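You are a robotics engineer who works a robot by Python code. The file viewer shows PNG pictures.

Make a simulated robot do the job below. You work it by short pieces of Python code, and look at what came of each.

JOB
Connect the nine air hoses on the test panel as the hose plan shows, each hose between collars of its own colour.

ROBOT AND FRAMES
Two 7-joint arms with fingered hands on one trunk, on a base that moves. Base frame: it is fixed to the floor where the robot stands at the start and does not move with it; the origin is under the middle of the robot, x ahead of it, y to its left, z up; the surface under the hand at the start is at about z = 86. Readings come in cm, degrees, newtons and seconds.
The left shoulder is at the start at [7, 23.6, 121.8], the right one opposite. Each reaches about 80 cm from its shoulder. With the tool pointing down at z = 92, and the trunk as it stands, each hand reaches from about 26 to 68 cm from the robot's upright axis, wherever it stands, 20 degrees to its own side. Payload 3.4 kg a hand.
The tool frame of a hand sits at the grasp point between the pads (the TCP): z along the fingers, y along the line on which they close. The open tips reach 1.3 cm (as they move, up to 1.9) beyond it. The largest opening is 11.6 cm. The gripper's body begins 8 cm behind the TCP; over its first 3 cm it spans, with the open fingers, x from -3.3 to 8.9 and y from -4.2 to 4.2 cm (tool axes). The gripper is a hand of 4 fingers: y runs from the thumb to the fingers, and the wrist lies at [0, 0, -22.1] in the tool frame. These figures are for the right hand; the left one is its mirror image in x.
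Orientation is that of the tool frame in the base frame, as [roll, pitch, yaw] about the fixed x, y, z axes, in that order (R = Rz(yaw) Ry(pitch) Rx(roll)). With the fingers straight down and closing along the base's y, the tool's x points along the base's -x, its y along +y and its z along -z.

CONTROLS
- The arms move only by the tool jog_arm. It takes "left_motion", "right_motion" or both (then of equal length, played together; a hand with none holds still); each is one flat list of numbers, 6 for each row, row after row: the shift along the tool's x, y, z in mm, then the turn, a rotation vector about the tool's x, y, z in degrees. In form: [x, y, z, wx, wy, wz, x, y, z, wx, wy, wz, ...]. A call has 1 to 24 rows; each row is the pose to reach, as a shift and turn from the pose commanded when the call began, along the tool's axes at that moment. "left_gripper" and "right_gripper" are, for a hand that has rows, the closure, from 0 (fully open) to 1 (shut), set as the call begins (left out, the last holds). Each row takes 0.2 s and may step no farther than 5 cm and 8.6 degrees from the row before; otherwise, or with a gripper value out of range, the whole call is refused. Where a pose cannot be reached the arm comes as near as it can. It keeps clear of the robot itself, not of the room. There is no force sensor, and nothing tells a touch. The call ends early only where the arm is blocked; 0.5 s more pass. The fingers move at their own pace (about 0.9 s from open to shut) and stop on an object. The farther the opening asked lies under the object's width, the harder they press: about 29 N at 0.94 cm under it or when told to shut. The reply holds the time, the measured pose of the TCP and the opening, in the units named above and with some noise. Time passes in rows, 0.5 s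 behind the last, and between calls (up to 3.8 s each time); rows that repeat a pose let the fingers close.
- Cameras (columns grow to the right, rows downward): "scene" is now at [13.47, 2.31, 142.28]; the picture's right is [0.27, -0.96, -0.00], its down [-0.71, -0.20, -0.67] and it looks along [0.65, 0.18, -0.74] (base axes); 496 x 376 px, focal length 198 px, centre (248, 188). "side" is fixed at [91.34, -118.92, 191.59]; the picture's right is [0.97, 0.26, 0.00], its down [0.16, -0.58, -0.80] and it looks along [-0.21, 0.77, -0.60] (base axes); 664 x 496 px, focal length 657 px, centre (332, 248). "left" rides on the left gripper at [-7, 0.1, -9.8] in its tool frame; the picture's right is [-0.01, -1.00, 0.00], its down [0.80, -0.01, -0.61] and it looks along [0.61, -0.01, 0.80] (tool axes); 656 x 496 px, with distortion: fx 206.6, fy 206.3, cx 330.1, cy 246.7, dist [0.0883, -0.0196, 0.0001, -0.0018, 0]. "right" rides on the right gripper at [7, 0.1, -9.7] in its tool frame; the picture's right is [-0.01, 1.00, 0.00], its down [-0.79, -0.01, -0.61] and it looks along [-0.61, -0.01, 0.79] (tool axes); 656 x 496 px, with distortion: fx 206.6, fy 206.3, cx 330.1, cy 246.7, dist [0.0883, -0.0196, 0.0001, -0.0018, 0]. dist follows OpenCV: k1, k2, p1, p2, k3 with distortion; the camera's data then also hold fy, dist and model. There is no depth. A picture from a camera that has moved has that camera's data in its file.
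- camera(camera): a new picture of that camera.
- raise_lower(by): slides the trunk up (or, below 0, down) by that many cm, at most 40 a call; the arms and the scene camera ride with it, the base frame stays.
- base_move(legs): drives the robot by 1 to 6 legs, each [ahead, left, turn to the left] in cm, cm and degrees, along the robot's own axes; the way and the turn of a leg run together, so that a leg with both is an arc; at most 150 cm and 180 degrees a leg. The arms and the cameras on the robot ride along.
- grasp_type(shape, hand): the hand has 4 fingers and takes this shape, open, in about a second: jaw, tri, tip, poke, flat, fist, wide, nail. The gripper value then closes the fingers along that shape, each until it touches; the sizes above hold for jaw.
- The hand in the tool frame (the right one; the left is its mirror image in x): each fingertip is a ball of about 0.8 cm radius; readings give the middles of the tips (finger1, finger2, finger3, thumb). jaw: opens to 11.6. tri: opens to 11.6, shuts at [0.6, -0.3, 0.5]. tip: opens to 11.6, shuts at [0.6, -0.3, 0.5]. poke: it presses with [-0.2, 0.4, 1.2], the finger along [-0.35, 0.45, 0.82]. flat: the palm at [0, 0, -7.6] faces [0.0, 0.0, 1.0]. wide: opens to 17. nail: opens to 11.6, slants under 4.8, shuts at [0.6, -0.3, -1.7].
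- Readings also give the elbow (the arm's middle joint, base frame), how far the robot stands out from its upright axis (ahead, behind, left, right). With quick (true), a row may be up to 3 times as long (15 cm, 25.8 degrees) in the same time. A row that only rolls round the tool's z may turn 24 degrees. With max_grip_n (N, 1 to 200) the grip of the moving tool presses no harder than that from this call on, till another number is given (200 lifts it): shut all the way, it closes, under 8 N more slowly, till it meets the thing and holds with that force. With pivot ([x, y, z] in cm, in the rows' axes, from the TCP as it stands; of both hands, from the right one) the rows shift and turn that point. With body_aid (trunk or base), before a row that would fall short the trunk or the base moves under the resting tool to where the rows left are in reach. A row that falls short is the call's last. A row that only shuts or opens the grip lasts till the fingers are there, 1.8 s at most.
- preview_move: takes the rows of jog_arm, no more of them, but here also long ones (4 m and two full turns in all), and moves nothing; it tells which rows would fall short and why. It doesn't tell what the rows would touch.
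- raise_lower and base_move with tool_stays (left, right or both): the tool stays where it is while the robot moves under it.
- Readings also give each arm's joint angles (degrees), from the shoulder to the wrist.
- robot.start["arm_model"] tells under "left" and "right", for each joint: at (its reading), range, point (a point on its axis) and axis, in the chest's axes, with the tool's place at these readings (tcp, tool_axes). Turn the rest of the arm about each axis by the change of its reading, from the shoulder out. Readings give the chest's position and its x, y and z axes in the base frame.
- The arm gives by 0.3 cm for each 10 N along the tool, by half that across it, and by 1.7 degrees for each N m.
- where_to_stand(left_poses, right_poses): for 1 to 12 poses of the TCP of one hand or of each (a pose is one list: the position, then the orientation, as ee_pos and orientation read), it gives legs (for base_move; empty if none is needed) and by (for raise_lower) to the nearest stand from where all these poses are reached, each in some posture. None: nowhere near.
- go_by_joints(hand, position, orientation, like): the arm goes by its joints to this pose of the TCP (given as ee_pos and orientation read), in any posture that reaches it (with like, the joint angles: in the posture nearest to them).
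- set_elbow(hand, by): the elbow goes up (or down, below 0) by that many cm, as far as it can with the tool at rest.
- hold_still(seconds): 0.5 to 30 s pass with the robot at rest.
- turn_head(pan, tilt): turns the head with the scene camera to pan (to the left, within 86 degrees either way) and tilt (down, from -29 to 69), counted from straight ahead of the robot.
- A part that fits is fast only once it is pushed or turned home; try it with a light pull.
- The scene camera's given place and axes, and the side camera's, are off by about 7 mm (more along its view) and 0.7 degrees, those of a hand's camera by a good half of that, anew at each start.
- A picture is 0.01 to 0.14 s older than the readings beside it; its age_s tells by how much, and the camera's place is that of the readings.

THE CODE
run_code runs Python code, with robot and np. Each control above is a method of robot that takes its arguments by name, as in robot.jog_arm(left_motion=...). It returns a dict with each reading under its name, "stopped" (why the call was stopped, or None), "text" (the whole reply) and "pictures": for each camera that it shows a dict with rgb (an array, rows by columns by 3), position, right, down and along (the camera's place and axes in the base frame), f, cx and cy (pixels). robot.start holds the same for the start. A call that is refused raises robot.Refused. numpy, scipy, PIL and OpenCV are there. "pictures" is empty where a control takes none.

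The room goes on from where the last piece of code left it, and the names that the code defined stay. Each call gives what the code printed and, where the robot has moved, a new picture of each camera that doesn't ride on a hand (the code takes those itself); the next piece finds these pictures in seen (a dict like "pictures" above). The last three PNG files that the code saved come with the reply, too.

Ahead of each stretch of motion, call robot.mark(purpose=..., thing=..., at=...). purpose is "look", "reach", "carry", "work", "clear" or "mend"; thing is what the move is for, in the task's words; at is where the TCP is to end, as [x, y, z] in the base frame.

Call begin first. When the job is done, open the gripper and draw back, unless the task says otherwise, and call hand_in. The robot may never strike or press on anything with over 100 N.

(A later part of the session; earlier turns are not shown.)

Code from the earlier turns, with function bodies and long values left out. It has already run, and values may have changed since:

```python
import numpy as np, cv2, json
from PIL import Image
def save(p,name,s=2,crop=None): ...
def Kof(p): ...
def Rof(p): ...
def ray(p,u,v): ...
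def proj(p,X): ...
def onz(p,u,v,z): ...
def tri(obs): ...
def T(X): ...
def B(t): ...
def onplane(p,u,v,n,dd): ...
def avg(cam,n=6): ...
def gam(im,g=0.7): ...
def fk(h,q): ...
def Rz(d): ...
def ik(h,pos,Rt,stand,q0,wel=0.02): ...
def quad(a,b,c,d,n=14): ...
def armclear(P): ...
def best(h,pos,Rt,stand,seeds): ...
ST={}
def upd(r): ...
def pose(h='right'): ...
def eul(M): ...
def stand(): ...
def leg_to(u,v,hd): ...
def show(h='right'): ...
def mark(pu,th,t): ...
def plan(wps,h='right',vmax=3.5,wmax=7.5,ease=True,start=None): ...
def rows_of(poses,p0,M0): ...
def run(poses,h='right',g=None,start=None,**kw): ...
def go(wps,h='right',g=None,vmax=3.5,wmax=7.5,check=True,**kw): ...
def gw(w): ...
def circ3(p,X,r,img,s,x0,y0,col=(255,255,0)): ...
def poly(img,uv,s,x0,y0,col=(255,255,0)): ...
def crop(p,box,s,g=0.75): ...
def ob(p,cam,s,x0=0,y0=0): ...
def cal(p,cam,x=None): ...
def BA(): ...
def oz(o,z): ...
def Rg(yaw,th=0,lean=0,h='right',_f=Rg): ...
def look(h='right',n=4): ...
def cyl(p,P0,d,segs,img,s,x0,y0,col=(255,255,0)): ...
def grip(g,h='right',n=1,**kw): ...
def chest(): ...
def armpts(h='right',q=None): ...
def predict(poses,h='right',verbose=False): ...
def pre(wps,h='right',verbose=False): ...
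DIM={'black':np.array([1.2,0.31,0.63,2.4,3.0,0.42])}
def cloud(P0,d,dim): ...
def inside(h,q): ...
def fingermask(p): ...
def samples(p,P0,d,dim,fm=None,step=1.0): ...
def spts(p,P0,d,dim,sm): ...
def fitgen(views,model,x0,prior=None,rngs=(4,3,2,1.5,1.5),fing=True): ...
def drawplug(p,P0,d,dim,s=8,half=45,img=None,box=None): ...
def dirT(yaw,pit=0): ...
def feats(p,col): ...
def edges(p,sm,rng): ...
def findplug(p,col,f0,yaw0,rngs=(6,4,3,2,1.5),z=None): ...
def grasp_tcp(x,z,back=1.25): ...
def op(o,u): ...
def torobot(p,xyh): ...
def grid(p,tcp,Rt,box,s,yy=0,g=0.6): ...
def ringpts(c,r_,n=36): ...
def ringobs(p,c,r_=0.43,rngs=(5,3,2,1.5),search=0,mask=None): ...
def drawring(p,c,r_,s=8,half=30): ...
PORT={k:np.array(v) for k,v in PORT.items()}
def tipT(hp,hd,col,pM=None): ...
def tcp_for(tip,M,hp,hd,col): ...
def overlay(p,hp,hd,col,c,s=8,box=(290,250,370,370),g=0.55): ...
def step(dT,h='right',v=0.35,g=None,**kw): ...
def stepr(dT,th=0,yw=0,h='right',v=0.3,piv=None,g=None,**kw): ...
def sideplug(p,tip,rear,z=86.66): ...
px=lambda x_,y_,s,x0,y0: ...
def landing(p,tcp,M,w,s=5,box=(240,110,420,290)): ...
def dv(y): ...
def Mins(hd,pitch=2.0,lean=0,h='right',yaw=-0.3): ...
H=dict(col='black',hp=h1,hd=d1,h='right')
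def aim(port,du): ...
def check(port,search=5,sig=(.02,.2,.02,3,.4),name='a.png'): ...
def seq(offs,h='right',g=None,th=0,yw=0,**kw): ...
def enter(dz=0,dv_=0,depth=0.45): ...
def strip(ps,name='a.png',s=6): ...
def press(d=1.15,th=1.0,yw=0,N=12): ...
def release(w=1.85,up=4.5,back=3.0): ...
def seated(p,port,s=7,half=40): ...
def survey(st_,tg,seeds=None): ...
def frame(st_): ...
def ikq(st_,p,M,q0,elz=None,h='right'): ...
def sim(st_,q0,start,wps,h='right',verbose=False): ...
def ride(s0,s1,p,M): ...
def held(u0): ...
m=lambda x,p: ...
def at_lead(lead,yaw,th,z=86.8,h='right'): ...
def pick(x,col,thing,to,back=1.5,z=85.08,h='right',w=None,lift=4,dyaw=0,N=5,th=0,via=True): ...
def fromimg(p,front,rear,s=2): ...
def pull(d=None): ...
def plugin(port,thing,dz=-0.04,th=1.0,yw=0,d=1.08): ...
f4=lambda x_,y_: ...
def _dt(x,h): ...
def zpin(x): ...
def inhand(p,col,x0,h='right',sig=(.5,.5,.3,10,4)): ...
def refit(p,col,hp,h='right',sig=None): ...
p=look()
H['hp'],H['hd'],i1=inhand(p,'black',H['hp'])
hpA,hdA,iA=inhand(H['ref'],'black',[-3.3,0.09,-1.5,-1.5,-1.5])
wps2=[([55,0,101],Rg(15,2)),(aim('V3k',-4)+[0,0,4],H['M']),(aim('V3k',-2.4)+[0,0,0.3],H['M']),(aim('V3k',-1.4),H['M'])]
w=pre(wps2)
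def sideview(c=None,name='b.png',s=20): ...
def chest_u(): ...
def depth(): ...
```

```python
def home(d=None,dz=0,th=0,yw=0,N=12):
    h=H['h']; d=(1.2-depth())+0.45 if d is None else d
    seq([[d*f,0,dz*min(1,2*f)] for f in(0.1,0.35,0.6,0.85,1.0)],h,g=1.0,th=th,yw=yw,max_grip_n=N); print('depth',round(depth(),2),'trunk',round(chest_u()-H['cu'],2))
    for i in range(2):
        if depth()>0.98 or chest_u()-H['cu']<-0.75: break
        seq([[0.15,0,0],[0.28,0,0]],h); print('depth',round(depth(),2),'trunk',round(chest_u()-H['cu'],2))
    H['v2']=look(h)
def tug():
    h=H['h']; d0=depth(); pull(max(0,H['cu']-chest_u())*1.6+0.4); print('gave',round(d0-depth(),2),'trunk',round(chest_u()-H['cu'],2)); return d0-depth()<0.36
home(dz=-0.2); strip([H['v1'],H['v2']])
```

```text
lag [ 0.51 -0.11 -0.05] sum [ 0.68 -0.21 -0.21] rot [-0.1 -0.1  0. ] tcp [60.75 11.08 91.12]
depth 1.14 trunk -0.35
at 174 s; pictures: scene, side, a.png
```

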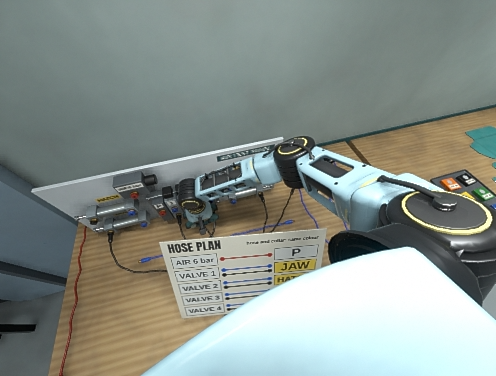

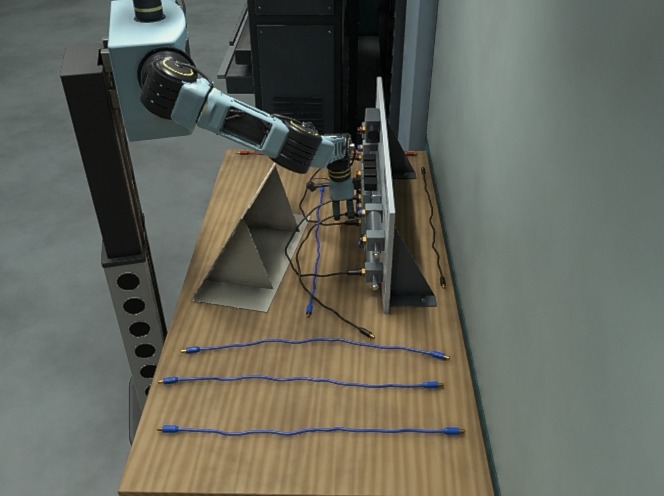

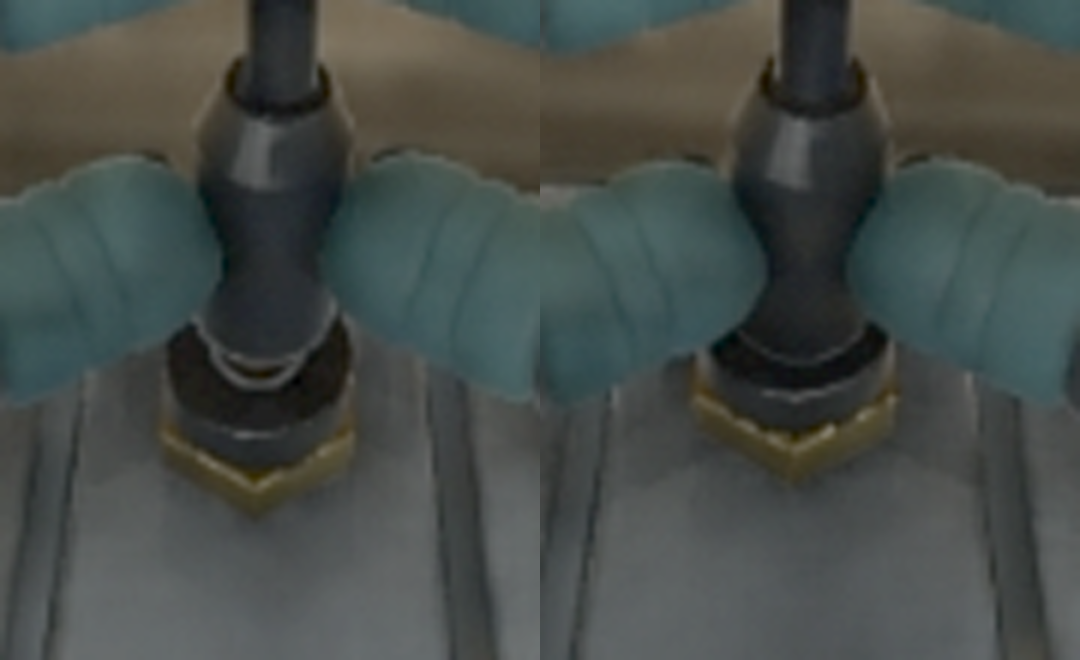

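```python
ok=tug(); strip([H['v2'],H['v3']])
if ok:
    mark('clear','black hose',T(pose()[0])+[-2,0,4.5]); release(w=1.75,back=2); Image.fromarray(seated(H['v4'],'V3k')).save('c.png')
D16=cal(avg('side',6),'side'); Image.fromarray(crop(D16,(280,260,410,360),8,0.8)).save('b.png')
```

```text
lag [-0.86  0.16  0.02] sum [-0.18 -0.05 -0.19] rot [ 0.01 -0.    0.1 ] tcp [60.65 10.92 91.1 ]
gave 0.09 trunk 0.01
at 178 s; pictures: scene, side, a.png, c.png, b.png
```

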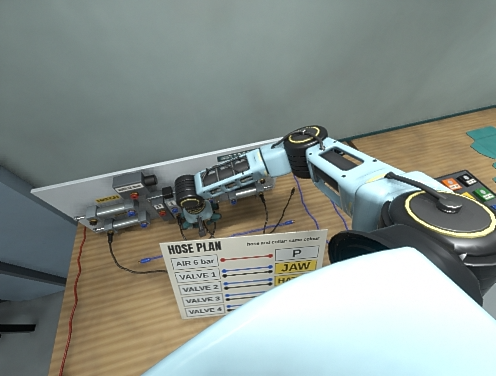

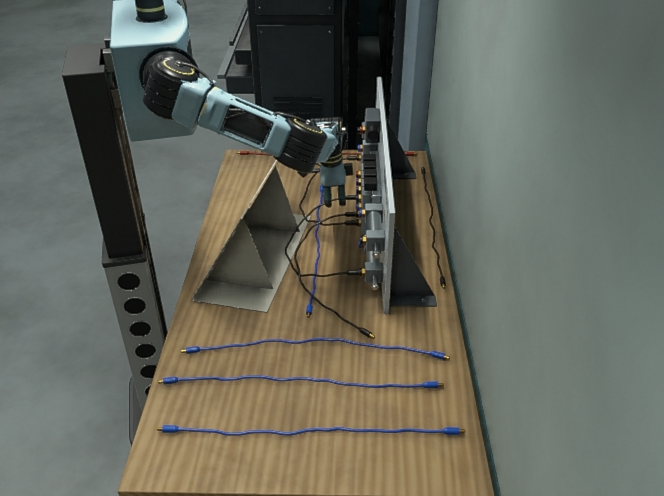

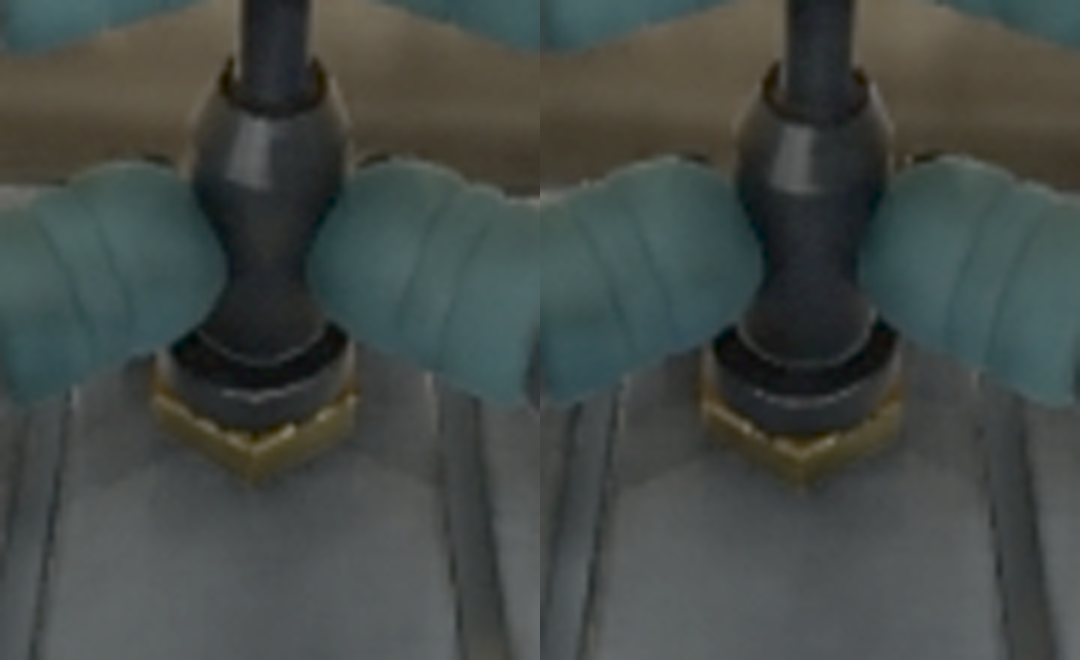

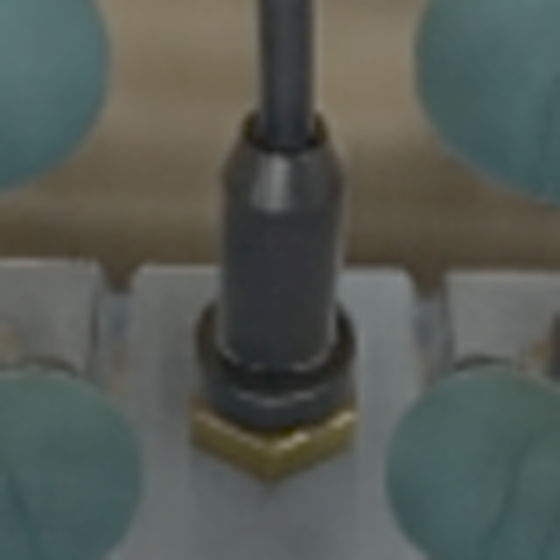

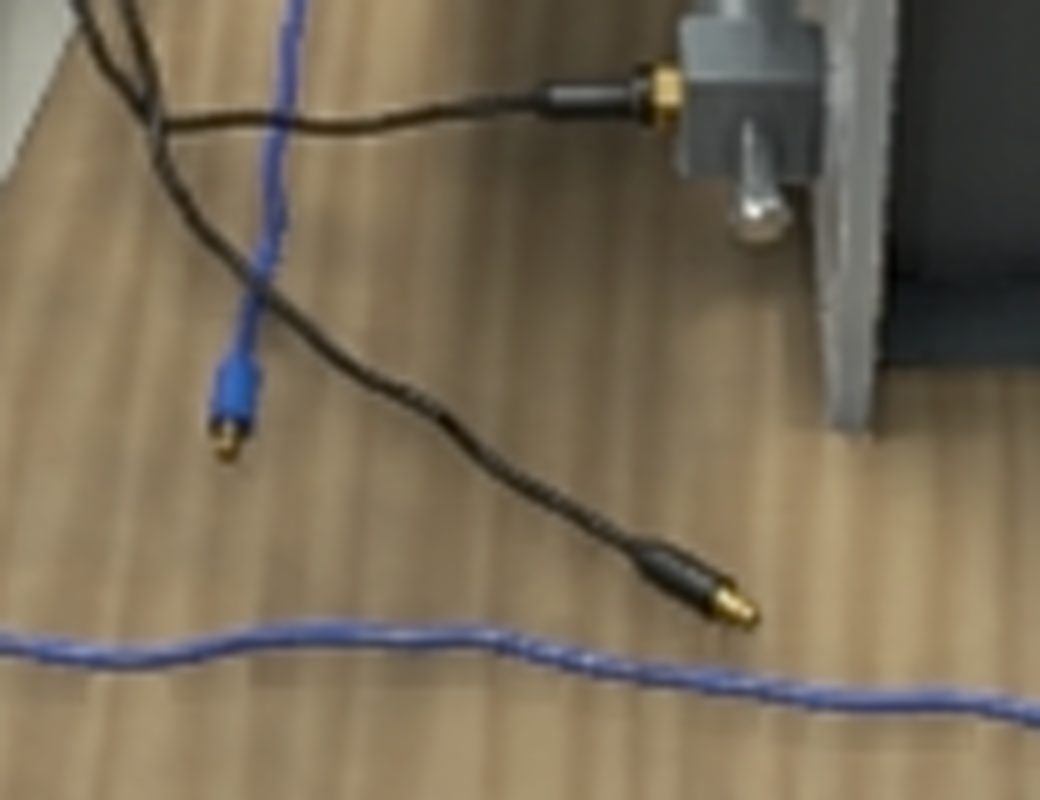

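```python
def tug():
    h=H['h']; d0=depth(); pull(max(0,H['cu']-chest_u())*1.6+0.6); print('gave',round(d0-depth(),2),'trunk',round(chest_u()-H['cu'],2)); return d0-depth()<0.42
def over(x,col,wps,thing,h='right',minc=2,z=89.5,**kw):
    mark('reach',thing,grasp_tcp(x,85.1,1.5)); wps=wps+[(grasp_tcp(x,z,1.5),Rg(x[2],0,0,h))]
    w=pre(wps+[(grasp_tcp(x,85.1,1.5),Rg(x[2],0,0,h))],h); print(w)
    if w[0].min()<minc or w[2]>0.3: print('NOT MOVED'); return x
    r=go(wps,h,**kw); show(h)
    p=look(h); H['top']=p; x,im=findplug(p,col,x,x[2]); Image.fromarray(np.hstack([cv2.resize(im,(900,900)),landing(p,grasp_tcp(x,85.1,1.5),Rg(x[2],0,0,h),1.9)])).save('a.png'); return x
x=sideplug(D16,px(760,622,8,280,260),px(632,548,8,280,260)); print(x)
x=over(x,'black',[([56.5,-3,97],Rg(-5,2)),([58,-22,95],Rg(-28))],'third black hose, other end',g=gw(1.9))
```

```text
[ 66.38 -29.39 -39.73]
(array([7.62, 3.48]), array([  53.,   59., -101.,   68.,   87.,  -44.,  -24.]), np.float64(0.0))
t 181.7 right tcp(T) [ 63.46 -27.25  89.33] w 1.81 q [  60.   67. -103.   80.   84.  -48.  -20.] el [ 43. -36. 132.] stand [ 13.    5.7  14.8 139.3]
plug [ 66.39 -29.53 -40.54] rms 0.25
at 182 s; pictures: scene, side, a.png
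```

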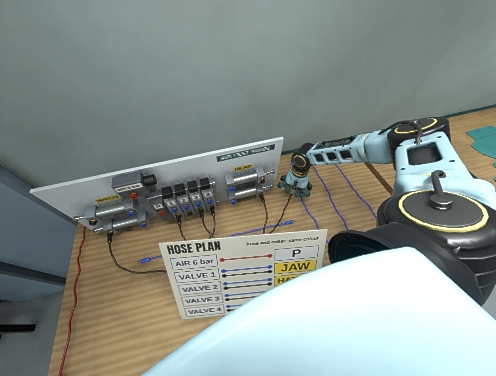

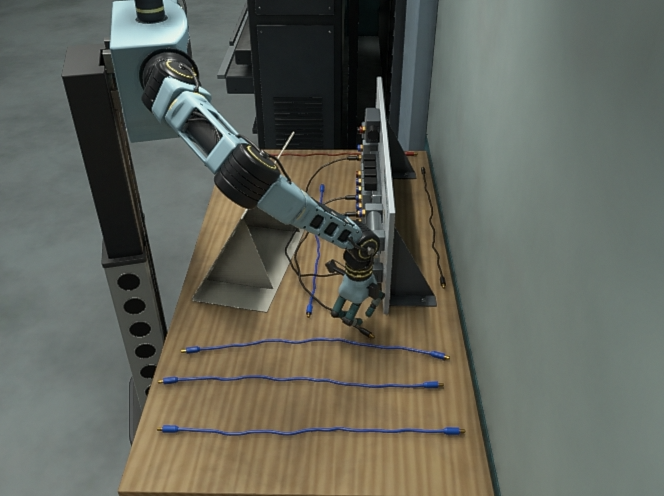

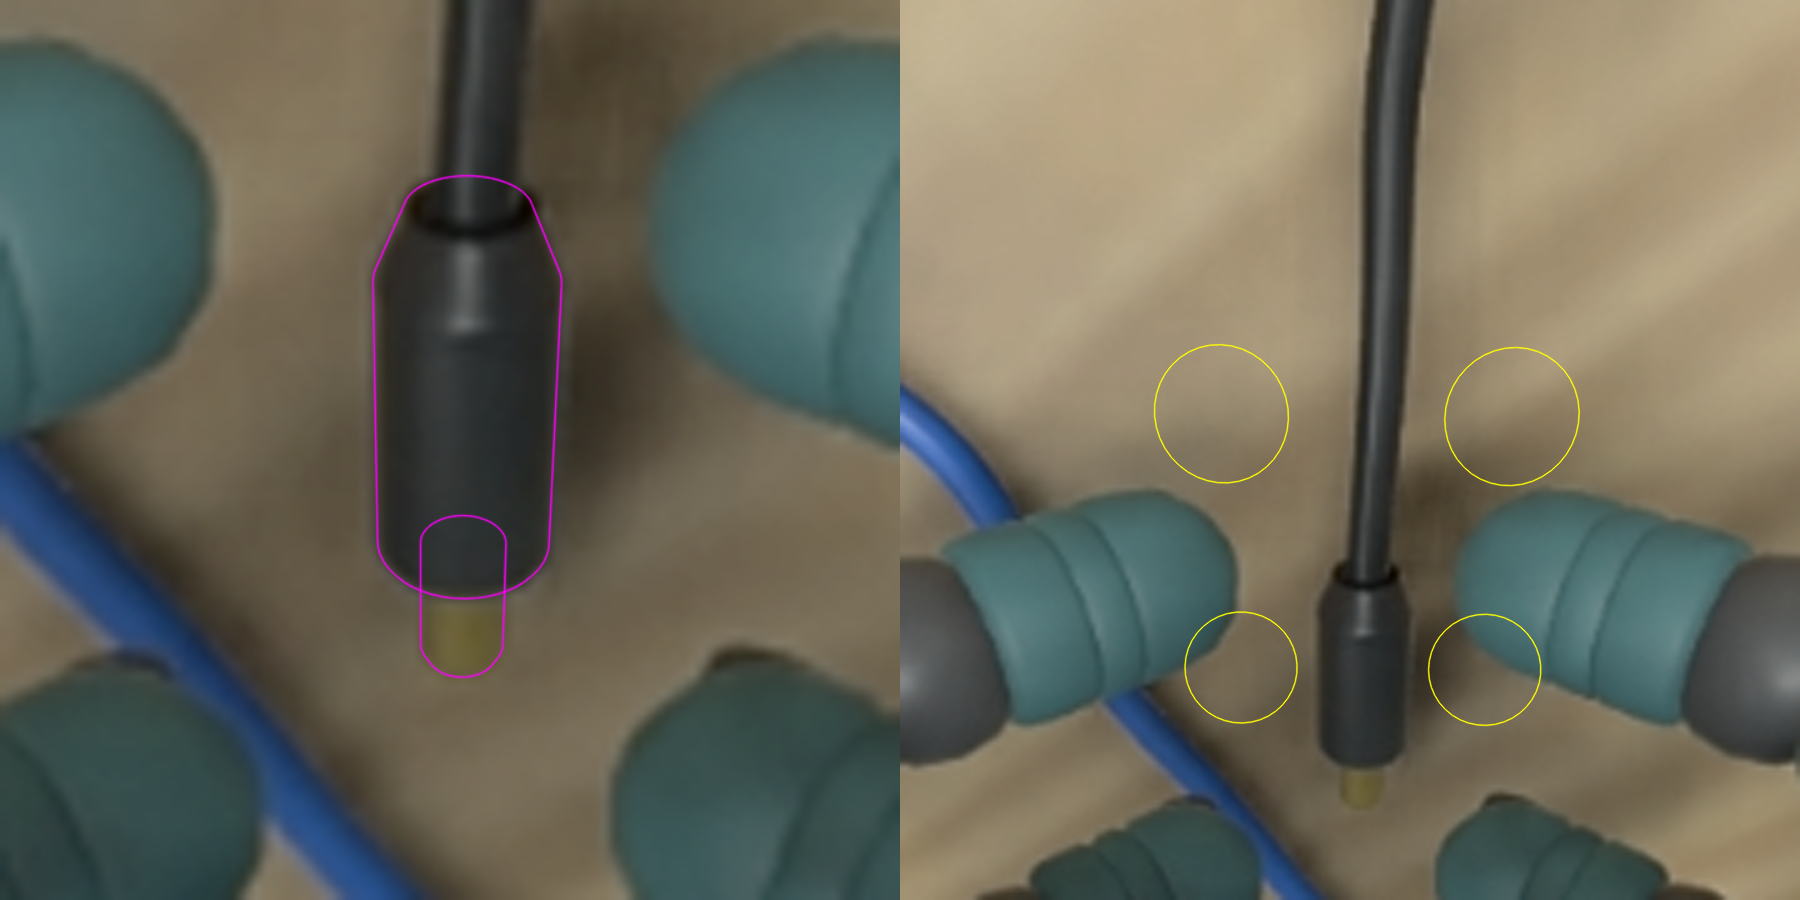

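```python
pick(x,'black','third black hose, other end',[61,-13.3,100.2],back=1.5,z=84.98)
import shutil; shutil.copy('a.png','p.png'); Image.open('p.png').save('p.png')
H['M']=Mins(H['hd'],1)
wps=[([58.5,-24,96],Rg(-25)),(aim('HEADk',-4.5)+[0,-1.5,0],H['M']),(aim('HEADk',-1.4),H['M'])]
w=pre(wps); print(w)
if abs(H['hp'][4])<8 and w[0].min()>2:
    r=go(wps,vmax=2.5,wmax=7); show(); print(ST['right_fingertips']); check('HEADk'); sideview()
```

```text
down err [0.09 0.03 0.24]
[[1.94, 0.87, -1.73], [-1.89, 1.19, -1.78], [-1.79, -1.28, -1.83], [1.84, -0.75, -1.69]]
[[1.94, 0.87, -1.73], [-1.89, 1.19, -1.78], [-1.79, -1.28, -1.83], [1.84, -0.75, -1.69]]
inhand [-3.28  0.06 -1.44  0.17 -3.41] rms 0.32
hand yaw,tilt [-0.47  4.41]
(array([11.9 ,  4.27]), array([ 68.,  71., -98., 116.,  65., -66., -24.]), np.float64(0.0))
t 191.1 right tcp(T) [ 58.56 -13.39  99.78] w 0.2 q [  69.   71. -100.  115.   65.  -65.  -24.] el [ 43. -37. 135.] stand [ 13.    5.7  14.8 139.4]
[[1.94, 0.87, -1.73], [-1.89, 1.19, -1.78], [-1.79, -1.28, -1.83], [1.84, -0.75, -1.69]]
inhand [-3.38  0.   -1.43  0.41 -3.67] rms 0.26
ring [ 64.25 -13.33 101.44] r 0.453 w 0.99 tip [ 63.03 -13.42 101.48] tip-ring [-1.22 -0.09  0.03] dir [ 1.   -0.    0.01]
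at 191 s; pictures: scene, side, p.png, a.png, b.png
```

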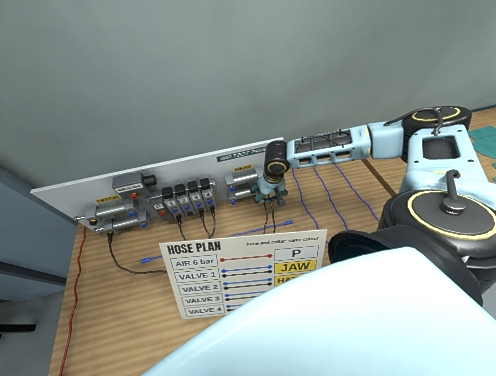

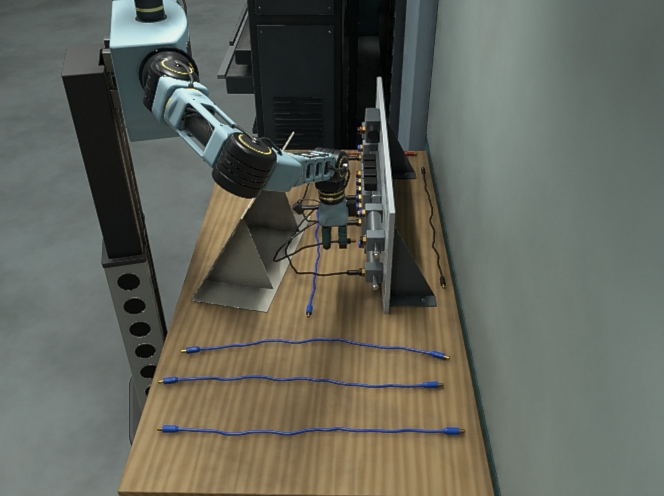

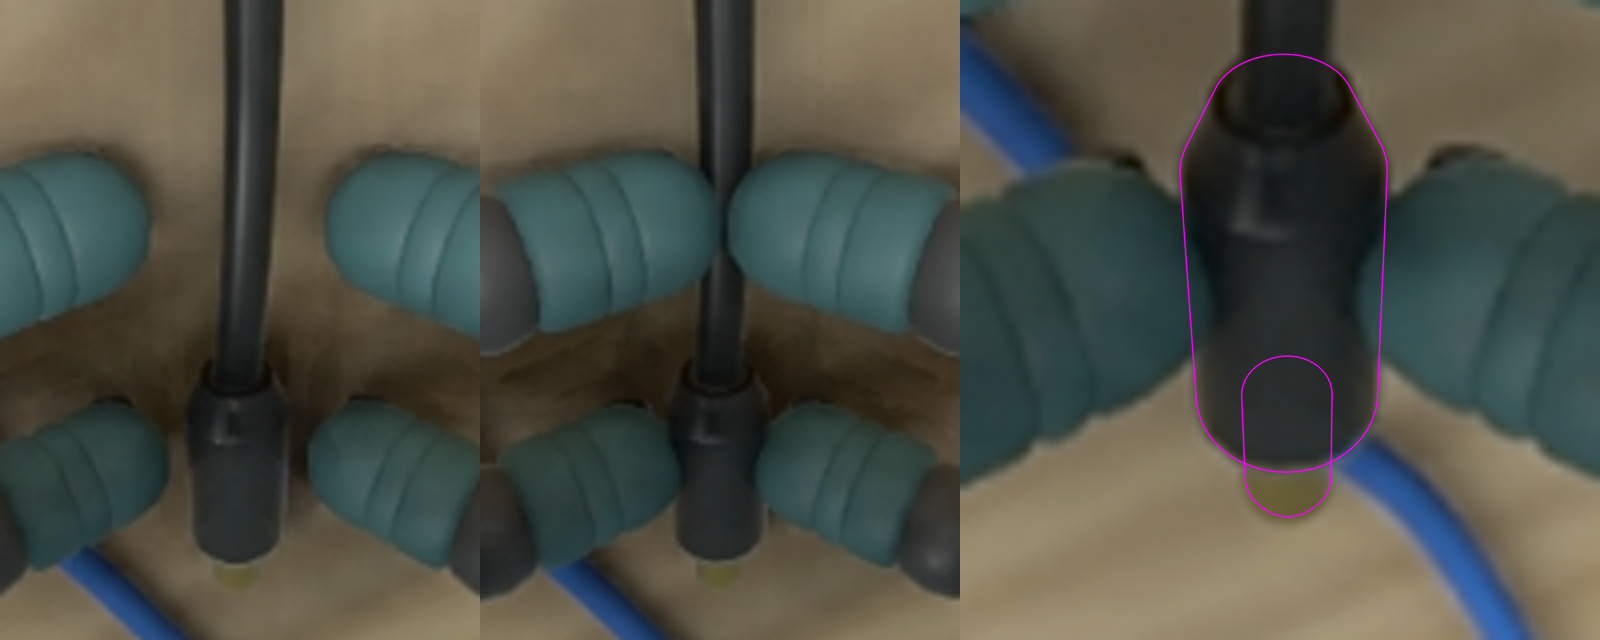

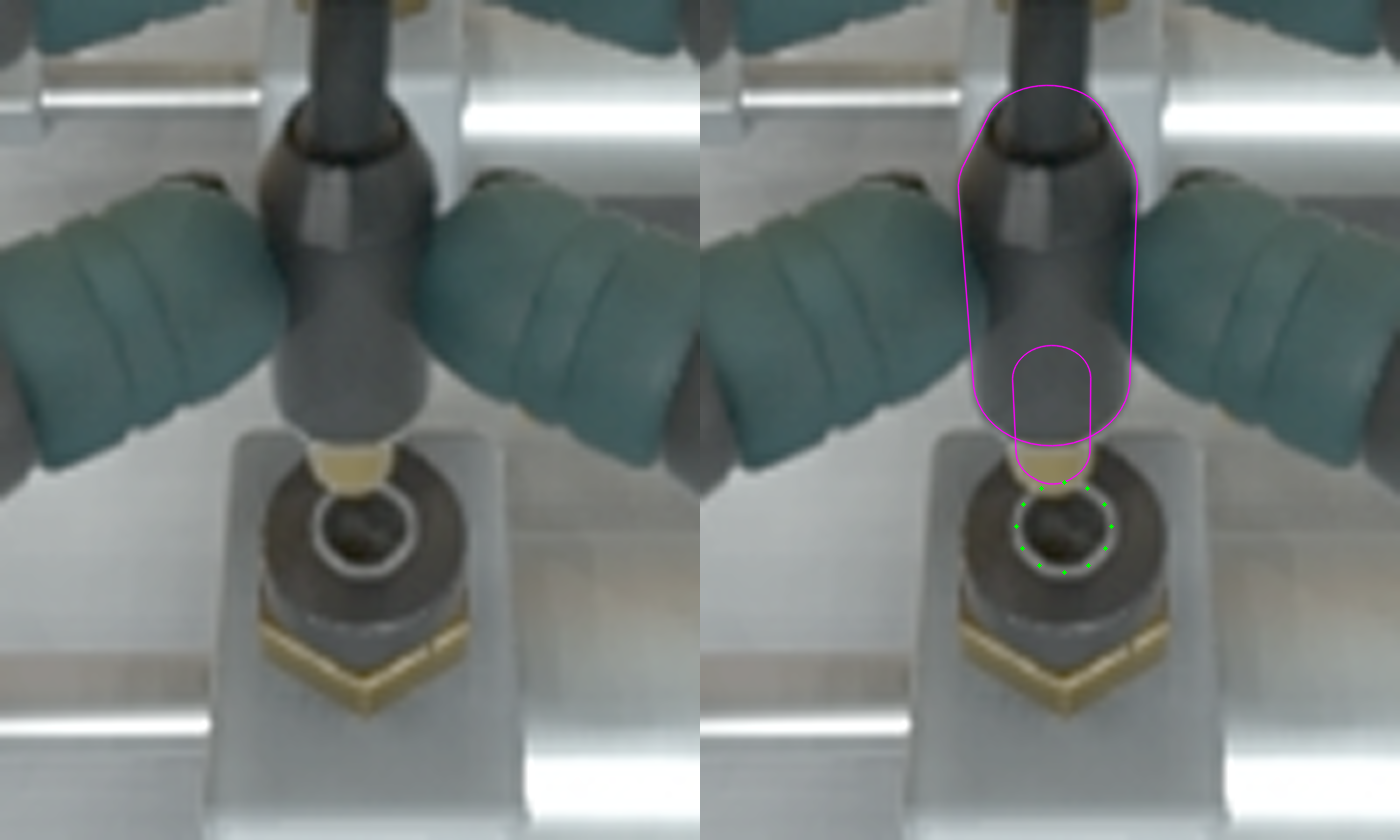

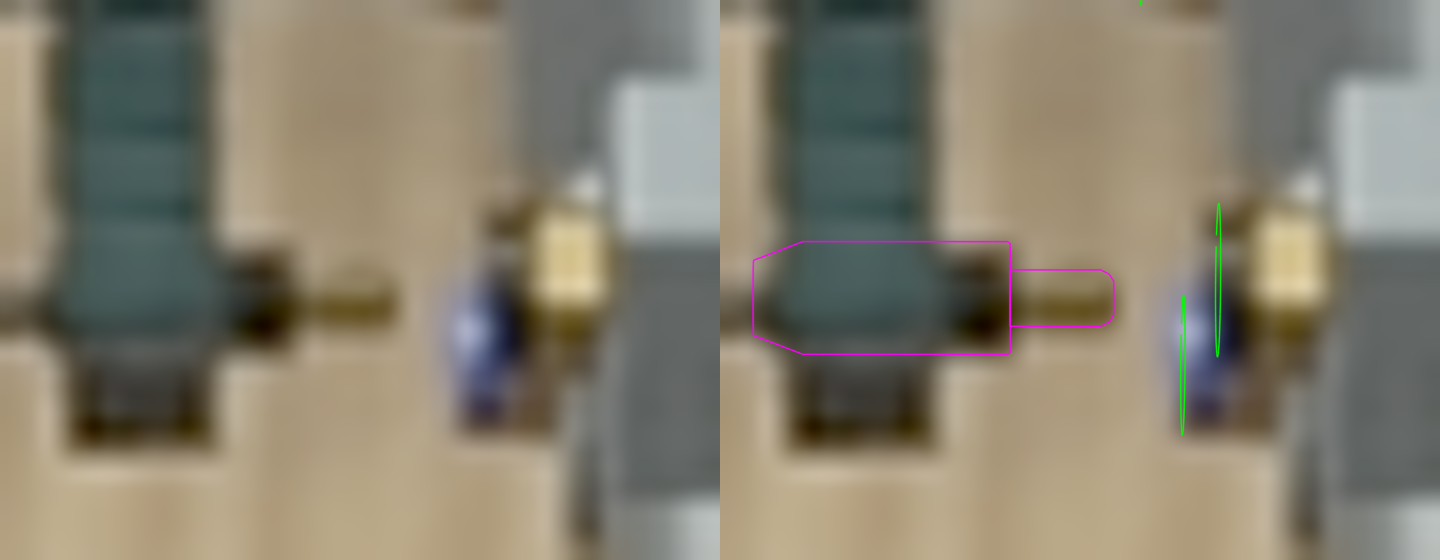

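```python
H['cu']=chest_u()
mark('work','black hose V3-HEAD: plug into HEAD black collar',aim('HEADk',1.2))
enter(dz=-0.05,depth=0.55)
print(depth())
strip([H['view'],H['v1']])
```

```text
lag [ 0.46  0.07 -0.08] sum [ 0.46  0.07 -0.08] rot [ 0.2 -0.4 -0. ] tcp [ 59.86 -13.37  99.78]
0.07528367992097174
at 193 s; pictures: scene, side, a.png
```

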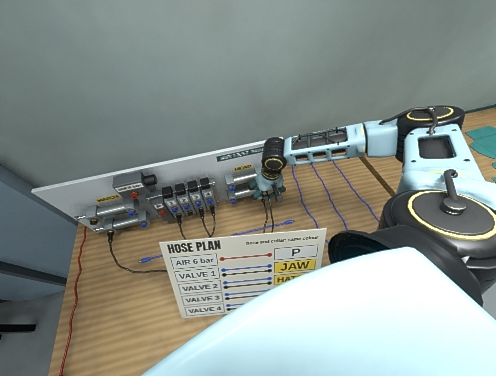

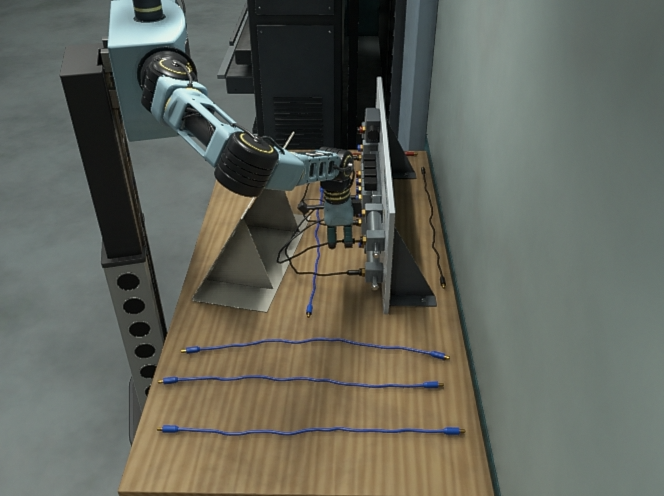

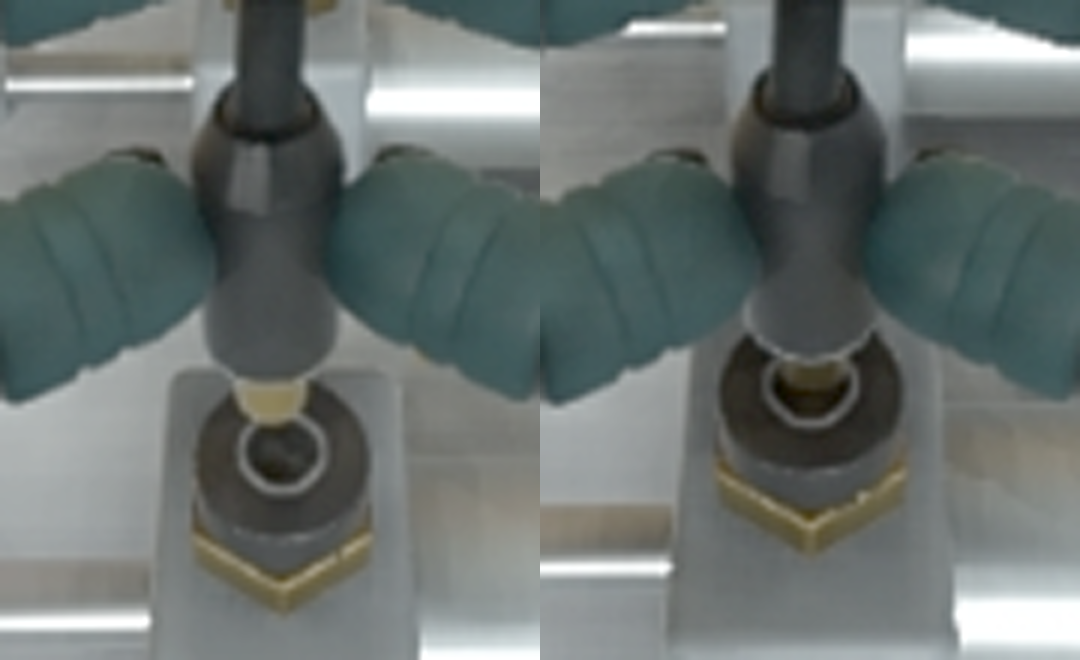

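```python
import inspect
print({k:(v if not isinstance(v,dict) and np.size(v)<20 else '...') for k,v in H.items()})
```

```text
{'col': 'black', 'hp': array([-3.38,  0.  , -1.43,  0.41, -3.67]), 'hd': array([-1.  ,  0.01,  0.06]), 'h': 'right', 'M': array([[-0.97, -0.24,  0.07],
       [-0.24,  0.97,  0.02],
       [-0.08,  0.  , -1.  ]]), 'c': array([ 64.25, -13.33, 101.44]), 'view': '...', 'v1': '...', 'v2': '...', 'v3': '...', 'v4': '...', 'ref': '...', 'cu': np.float64(13.065730987434879), 'top': '...'}
at 193 s; pictures: none, as the robot has not moved
```

```python
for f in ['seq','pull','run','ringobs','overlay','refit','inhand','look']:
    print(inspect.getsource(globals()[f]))
p=look('right',8)
hp,hd=refit(p,'black',H['hp'],'right',(.05,.2,.05,3,3))
print(hp,hd, tipT(hp,hd,'black',pose('right')))
Image.fromarray(np.hstack([crop(H['view'],(305,285,355,345),14,0.5),crop(p,(305,285,355,345),14,0.5)])).save('a.png')
sideview()
```

```text
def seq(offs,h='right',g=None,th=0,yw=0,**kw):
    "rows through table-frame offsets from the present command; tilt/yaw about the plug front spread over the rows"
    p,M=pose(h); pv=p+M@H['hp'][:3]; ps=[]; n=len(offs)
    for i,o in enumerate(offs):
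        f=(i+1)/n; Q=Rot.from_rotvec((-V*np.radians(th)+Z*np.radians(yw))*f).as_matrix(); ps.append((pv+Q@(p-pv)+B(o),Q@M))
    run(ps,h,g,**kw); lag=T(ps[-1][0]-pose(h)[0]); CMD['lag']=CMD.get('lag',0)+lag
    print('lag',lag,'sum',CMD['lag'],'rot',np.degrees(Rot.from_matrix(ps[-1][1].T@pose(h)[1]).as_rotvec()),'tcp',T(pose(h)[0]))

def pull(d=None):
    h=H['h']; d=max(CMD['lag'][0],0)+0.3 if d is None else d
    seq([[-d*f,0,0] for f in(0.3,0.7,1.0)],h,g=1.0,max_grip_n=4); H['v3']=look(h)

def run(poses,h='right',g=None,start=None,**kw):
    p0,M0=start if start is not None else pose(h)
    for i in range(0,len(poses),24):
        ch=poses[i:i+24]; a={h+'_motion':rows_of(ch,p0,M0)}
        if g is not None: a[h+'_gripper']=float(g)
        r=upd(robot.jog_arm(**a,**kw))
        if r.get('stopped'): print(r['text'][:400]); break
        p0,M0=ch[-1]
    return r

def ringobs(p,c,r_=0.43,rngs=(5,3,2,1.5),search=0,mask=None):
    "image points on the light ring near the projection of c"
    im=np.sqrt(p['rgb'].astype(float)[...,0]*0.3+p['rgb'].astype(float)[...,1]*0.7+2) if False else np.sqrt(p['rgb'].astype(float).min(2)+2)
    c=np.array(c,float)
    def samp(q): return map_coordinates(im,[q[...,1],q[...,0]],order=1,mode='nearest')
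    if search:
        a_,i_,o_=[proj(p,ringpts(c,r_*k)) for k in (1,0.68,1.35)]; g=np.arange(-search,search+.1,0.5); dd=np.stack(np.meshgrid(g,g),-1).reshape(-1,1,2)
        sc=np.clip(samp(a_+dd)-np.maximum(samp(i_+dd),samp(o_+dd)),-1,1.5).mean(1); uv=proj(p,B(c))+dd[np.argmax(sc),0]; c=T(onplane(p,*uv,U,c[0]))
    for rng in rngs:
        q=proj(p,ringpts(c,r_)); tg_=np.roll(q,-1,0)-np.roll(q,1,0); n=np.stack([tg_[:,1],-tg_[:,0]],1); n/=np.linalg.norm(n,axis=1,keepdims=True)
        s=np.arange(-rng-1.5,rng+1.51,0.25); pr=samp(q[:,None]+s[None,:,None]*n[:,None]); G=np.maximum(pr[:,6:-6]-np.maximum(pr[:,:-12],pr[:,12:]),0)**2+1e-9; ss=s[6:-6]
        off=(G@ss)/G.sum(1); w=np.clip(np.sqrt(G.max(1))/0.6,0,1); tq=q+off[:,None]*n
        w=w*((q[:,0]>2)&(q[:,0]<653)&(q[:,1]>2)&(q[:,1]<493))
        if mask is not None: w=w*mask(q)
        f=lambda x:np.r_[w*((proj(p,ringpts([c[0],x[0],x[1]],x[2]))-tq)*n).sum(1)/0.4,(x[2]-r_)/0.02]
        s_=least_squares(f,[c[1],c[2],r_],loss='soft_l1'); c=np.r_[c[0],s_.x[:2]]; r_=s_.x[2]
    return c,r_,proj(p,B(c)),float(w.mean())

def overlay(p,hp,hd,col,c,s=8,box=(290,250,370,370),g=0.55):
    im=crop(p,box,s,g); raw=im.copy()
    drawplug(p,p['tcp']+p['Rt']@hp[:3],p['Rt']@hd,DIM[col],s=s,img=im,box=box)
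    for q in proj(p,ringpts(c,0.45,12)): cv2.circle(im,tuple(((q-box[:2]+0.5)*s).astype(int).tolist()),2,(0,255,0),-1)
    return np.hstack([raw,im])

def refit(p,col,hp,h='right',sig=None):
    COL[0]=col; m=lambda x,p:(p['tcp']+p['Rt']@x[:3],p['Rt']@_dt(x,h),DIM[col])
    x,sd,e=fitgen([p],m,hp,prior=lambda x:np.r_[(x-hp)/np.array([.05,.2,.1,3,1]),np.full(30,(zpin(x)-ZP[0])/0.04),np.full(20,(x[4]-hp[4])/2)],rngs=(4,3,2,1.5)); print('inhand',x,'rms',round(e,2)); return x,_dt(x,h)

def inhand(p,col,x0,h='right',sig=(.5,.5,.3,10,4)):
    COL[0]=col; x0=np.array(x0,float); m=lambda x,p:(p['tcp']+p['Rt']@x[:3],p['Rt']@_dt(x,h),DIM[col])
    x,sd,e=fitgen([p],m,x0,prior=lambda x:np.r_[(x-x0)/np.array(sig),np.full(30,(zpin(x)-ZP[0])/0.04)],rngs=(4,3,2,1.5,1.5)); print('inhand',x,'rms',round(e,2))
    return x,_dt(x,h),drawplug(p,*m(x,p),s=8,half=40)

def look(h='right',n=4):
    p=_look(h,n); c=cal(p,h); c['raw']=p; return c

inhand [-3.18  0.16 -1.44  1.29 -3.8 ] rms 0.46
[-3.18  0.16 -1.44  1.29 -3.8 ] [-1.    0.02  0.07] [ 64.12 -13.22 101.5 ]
at 193 s; pictures: a.png, b.png
```

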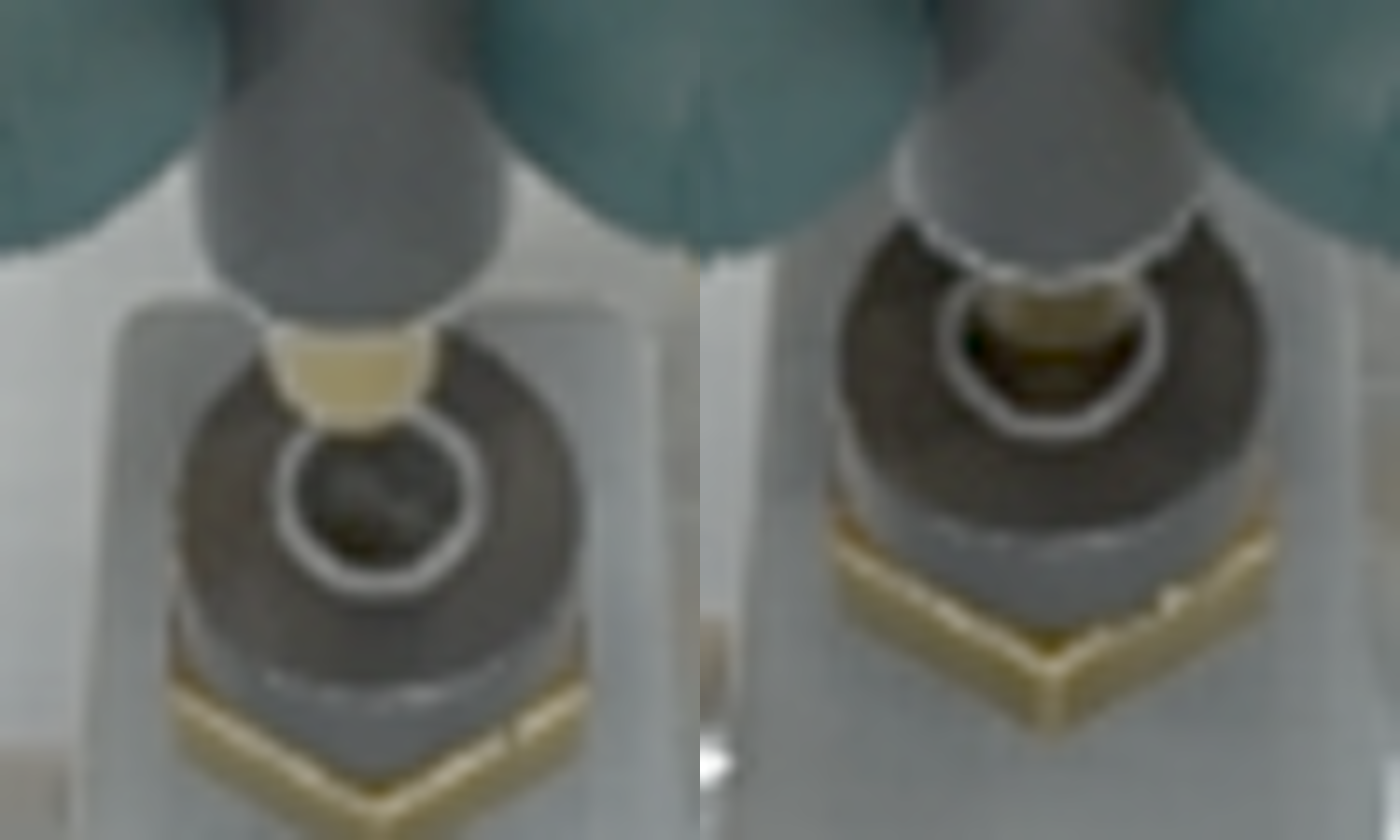

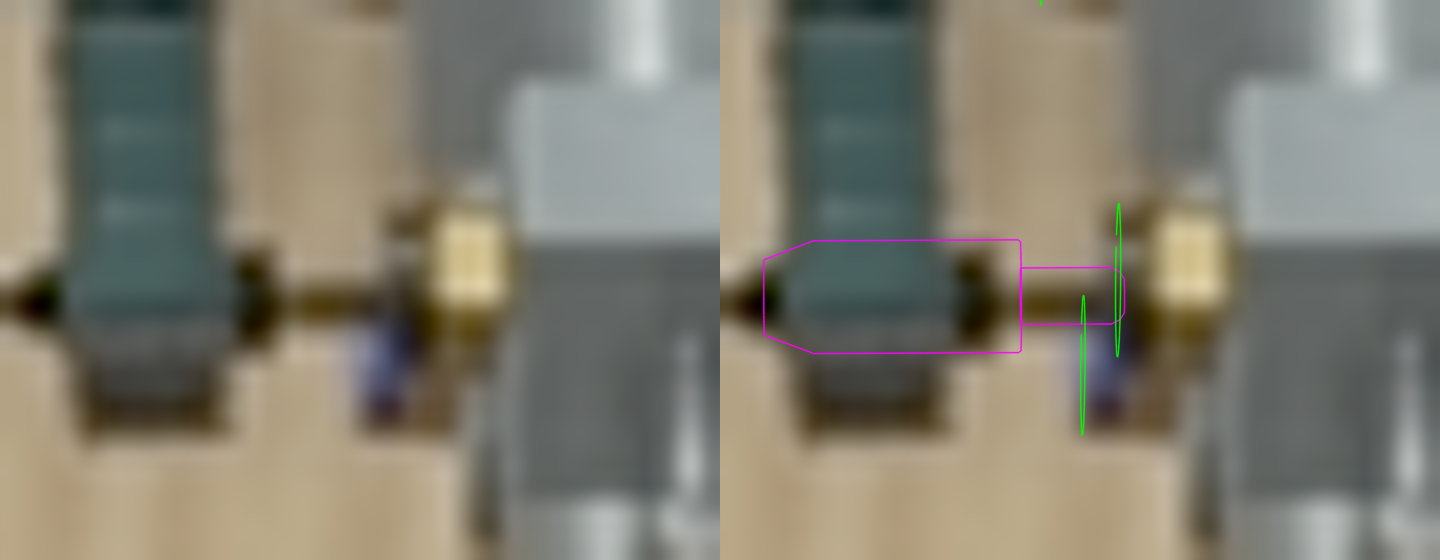

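```python
mark('mend','black hose V3-HEAD: line the pin up with the HEAD black collar',T(pose('right')[0])+[-0.6,0,0.3])
seq([[-0.25,0,0],[-0.5,0,0.12],[-0.6,0,0.28]],'right')
PORT['HEADk']=np.array([64.12,-13.3,101.55])
H['hp']=hp
check('HEADk',name='b.png')
Image.fromarray(np.hstack([crop(H['v1'],(305,285,355,345),14,0.5),crop(H['view'],(305,285,355,345),14,0.5)])).save('a.png')
print(chest_u()-H['cu'])
```

```text
lag [-0.67  0.09  0.14] sum [-0.21  0.16  0.06] rot [0. 0. 0.] tcp [ 59.93 -13.46  99.92]
inhand [-3.17  0.2  -1.42  1.62 -4.58] rms 0.44
ring [ 64.12 -13.29 101.52] r 0.449 w 0.55 tip [ 64.19 -13.27 101.6 ] tip-ring [0.07 0.03 0.07] dir [1.   0.02 0.  ]
0.16525928218562314
at 194 s; pictures: scene, side, b.png, a.png
```

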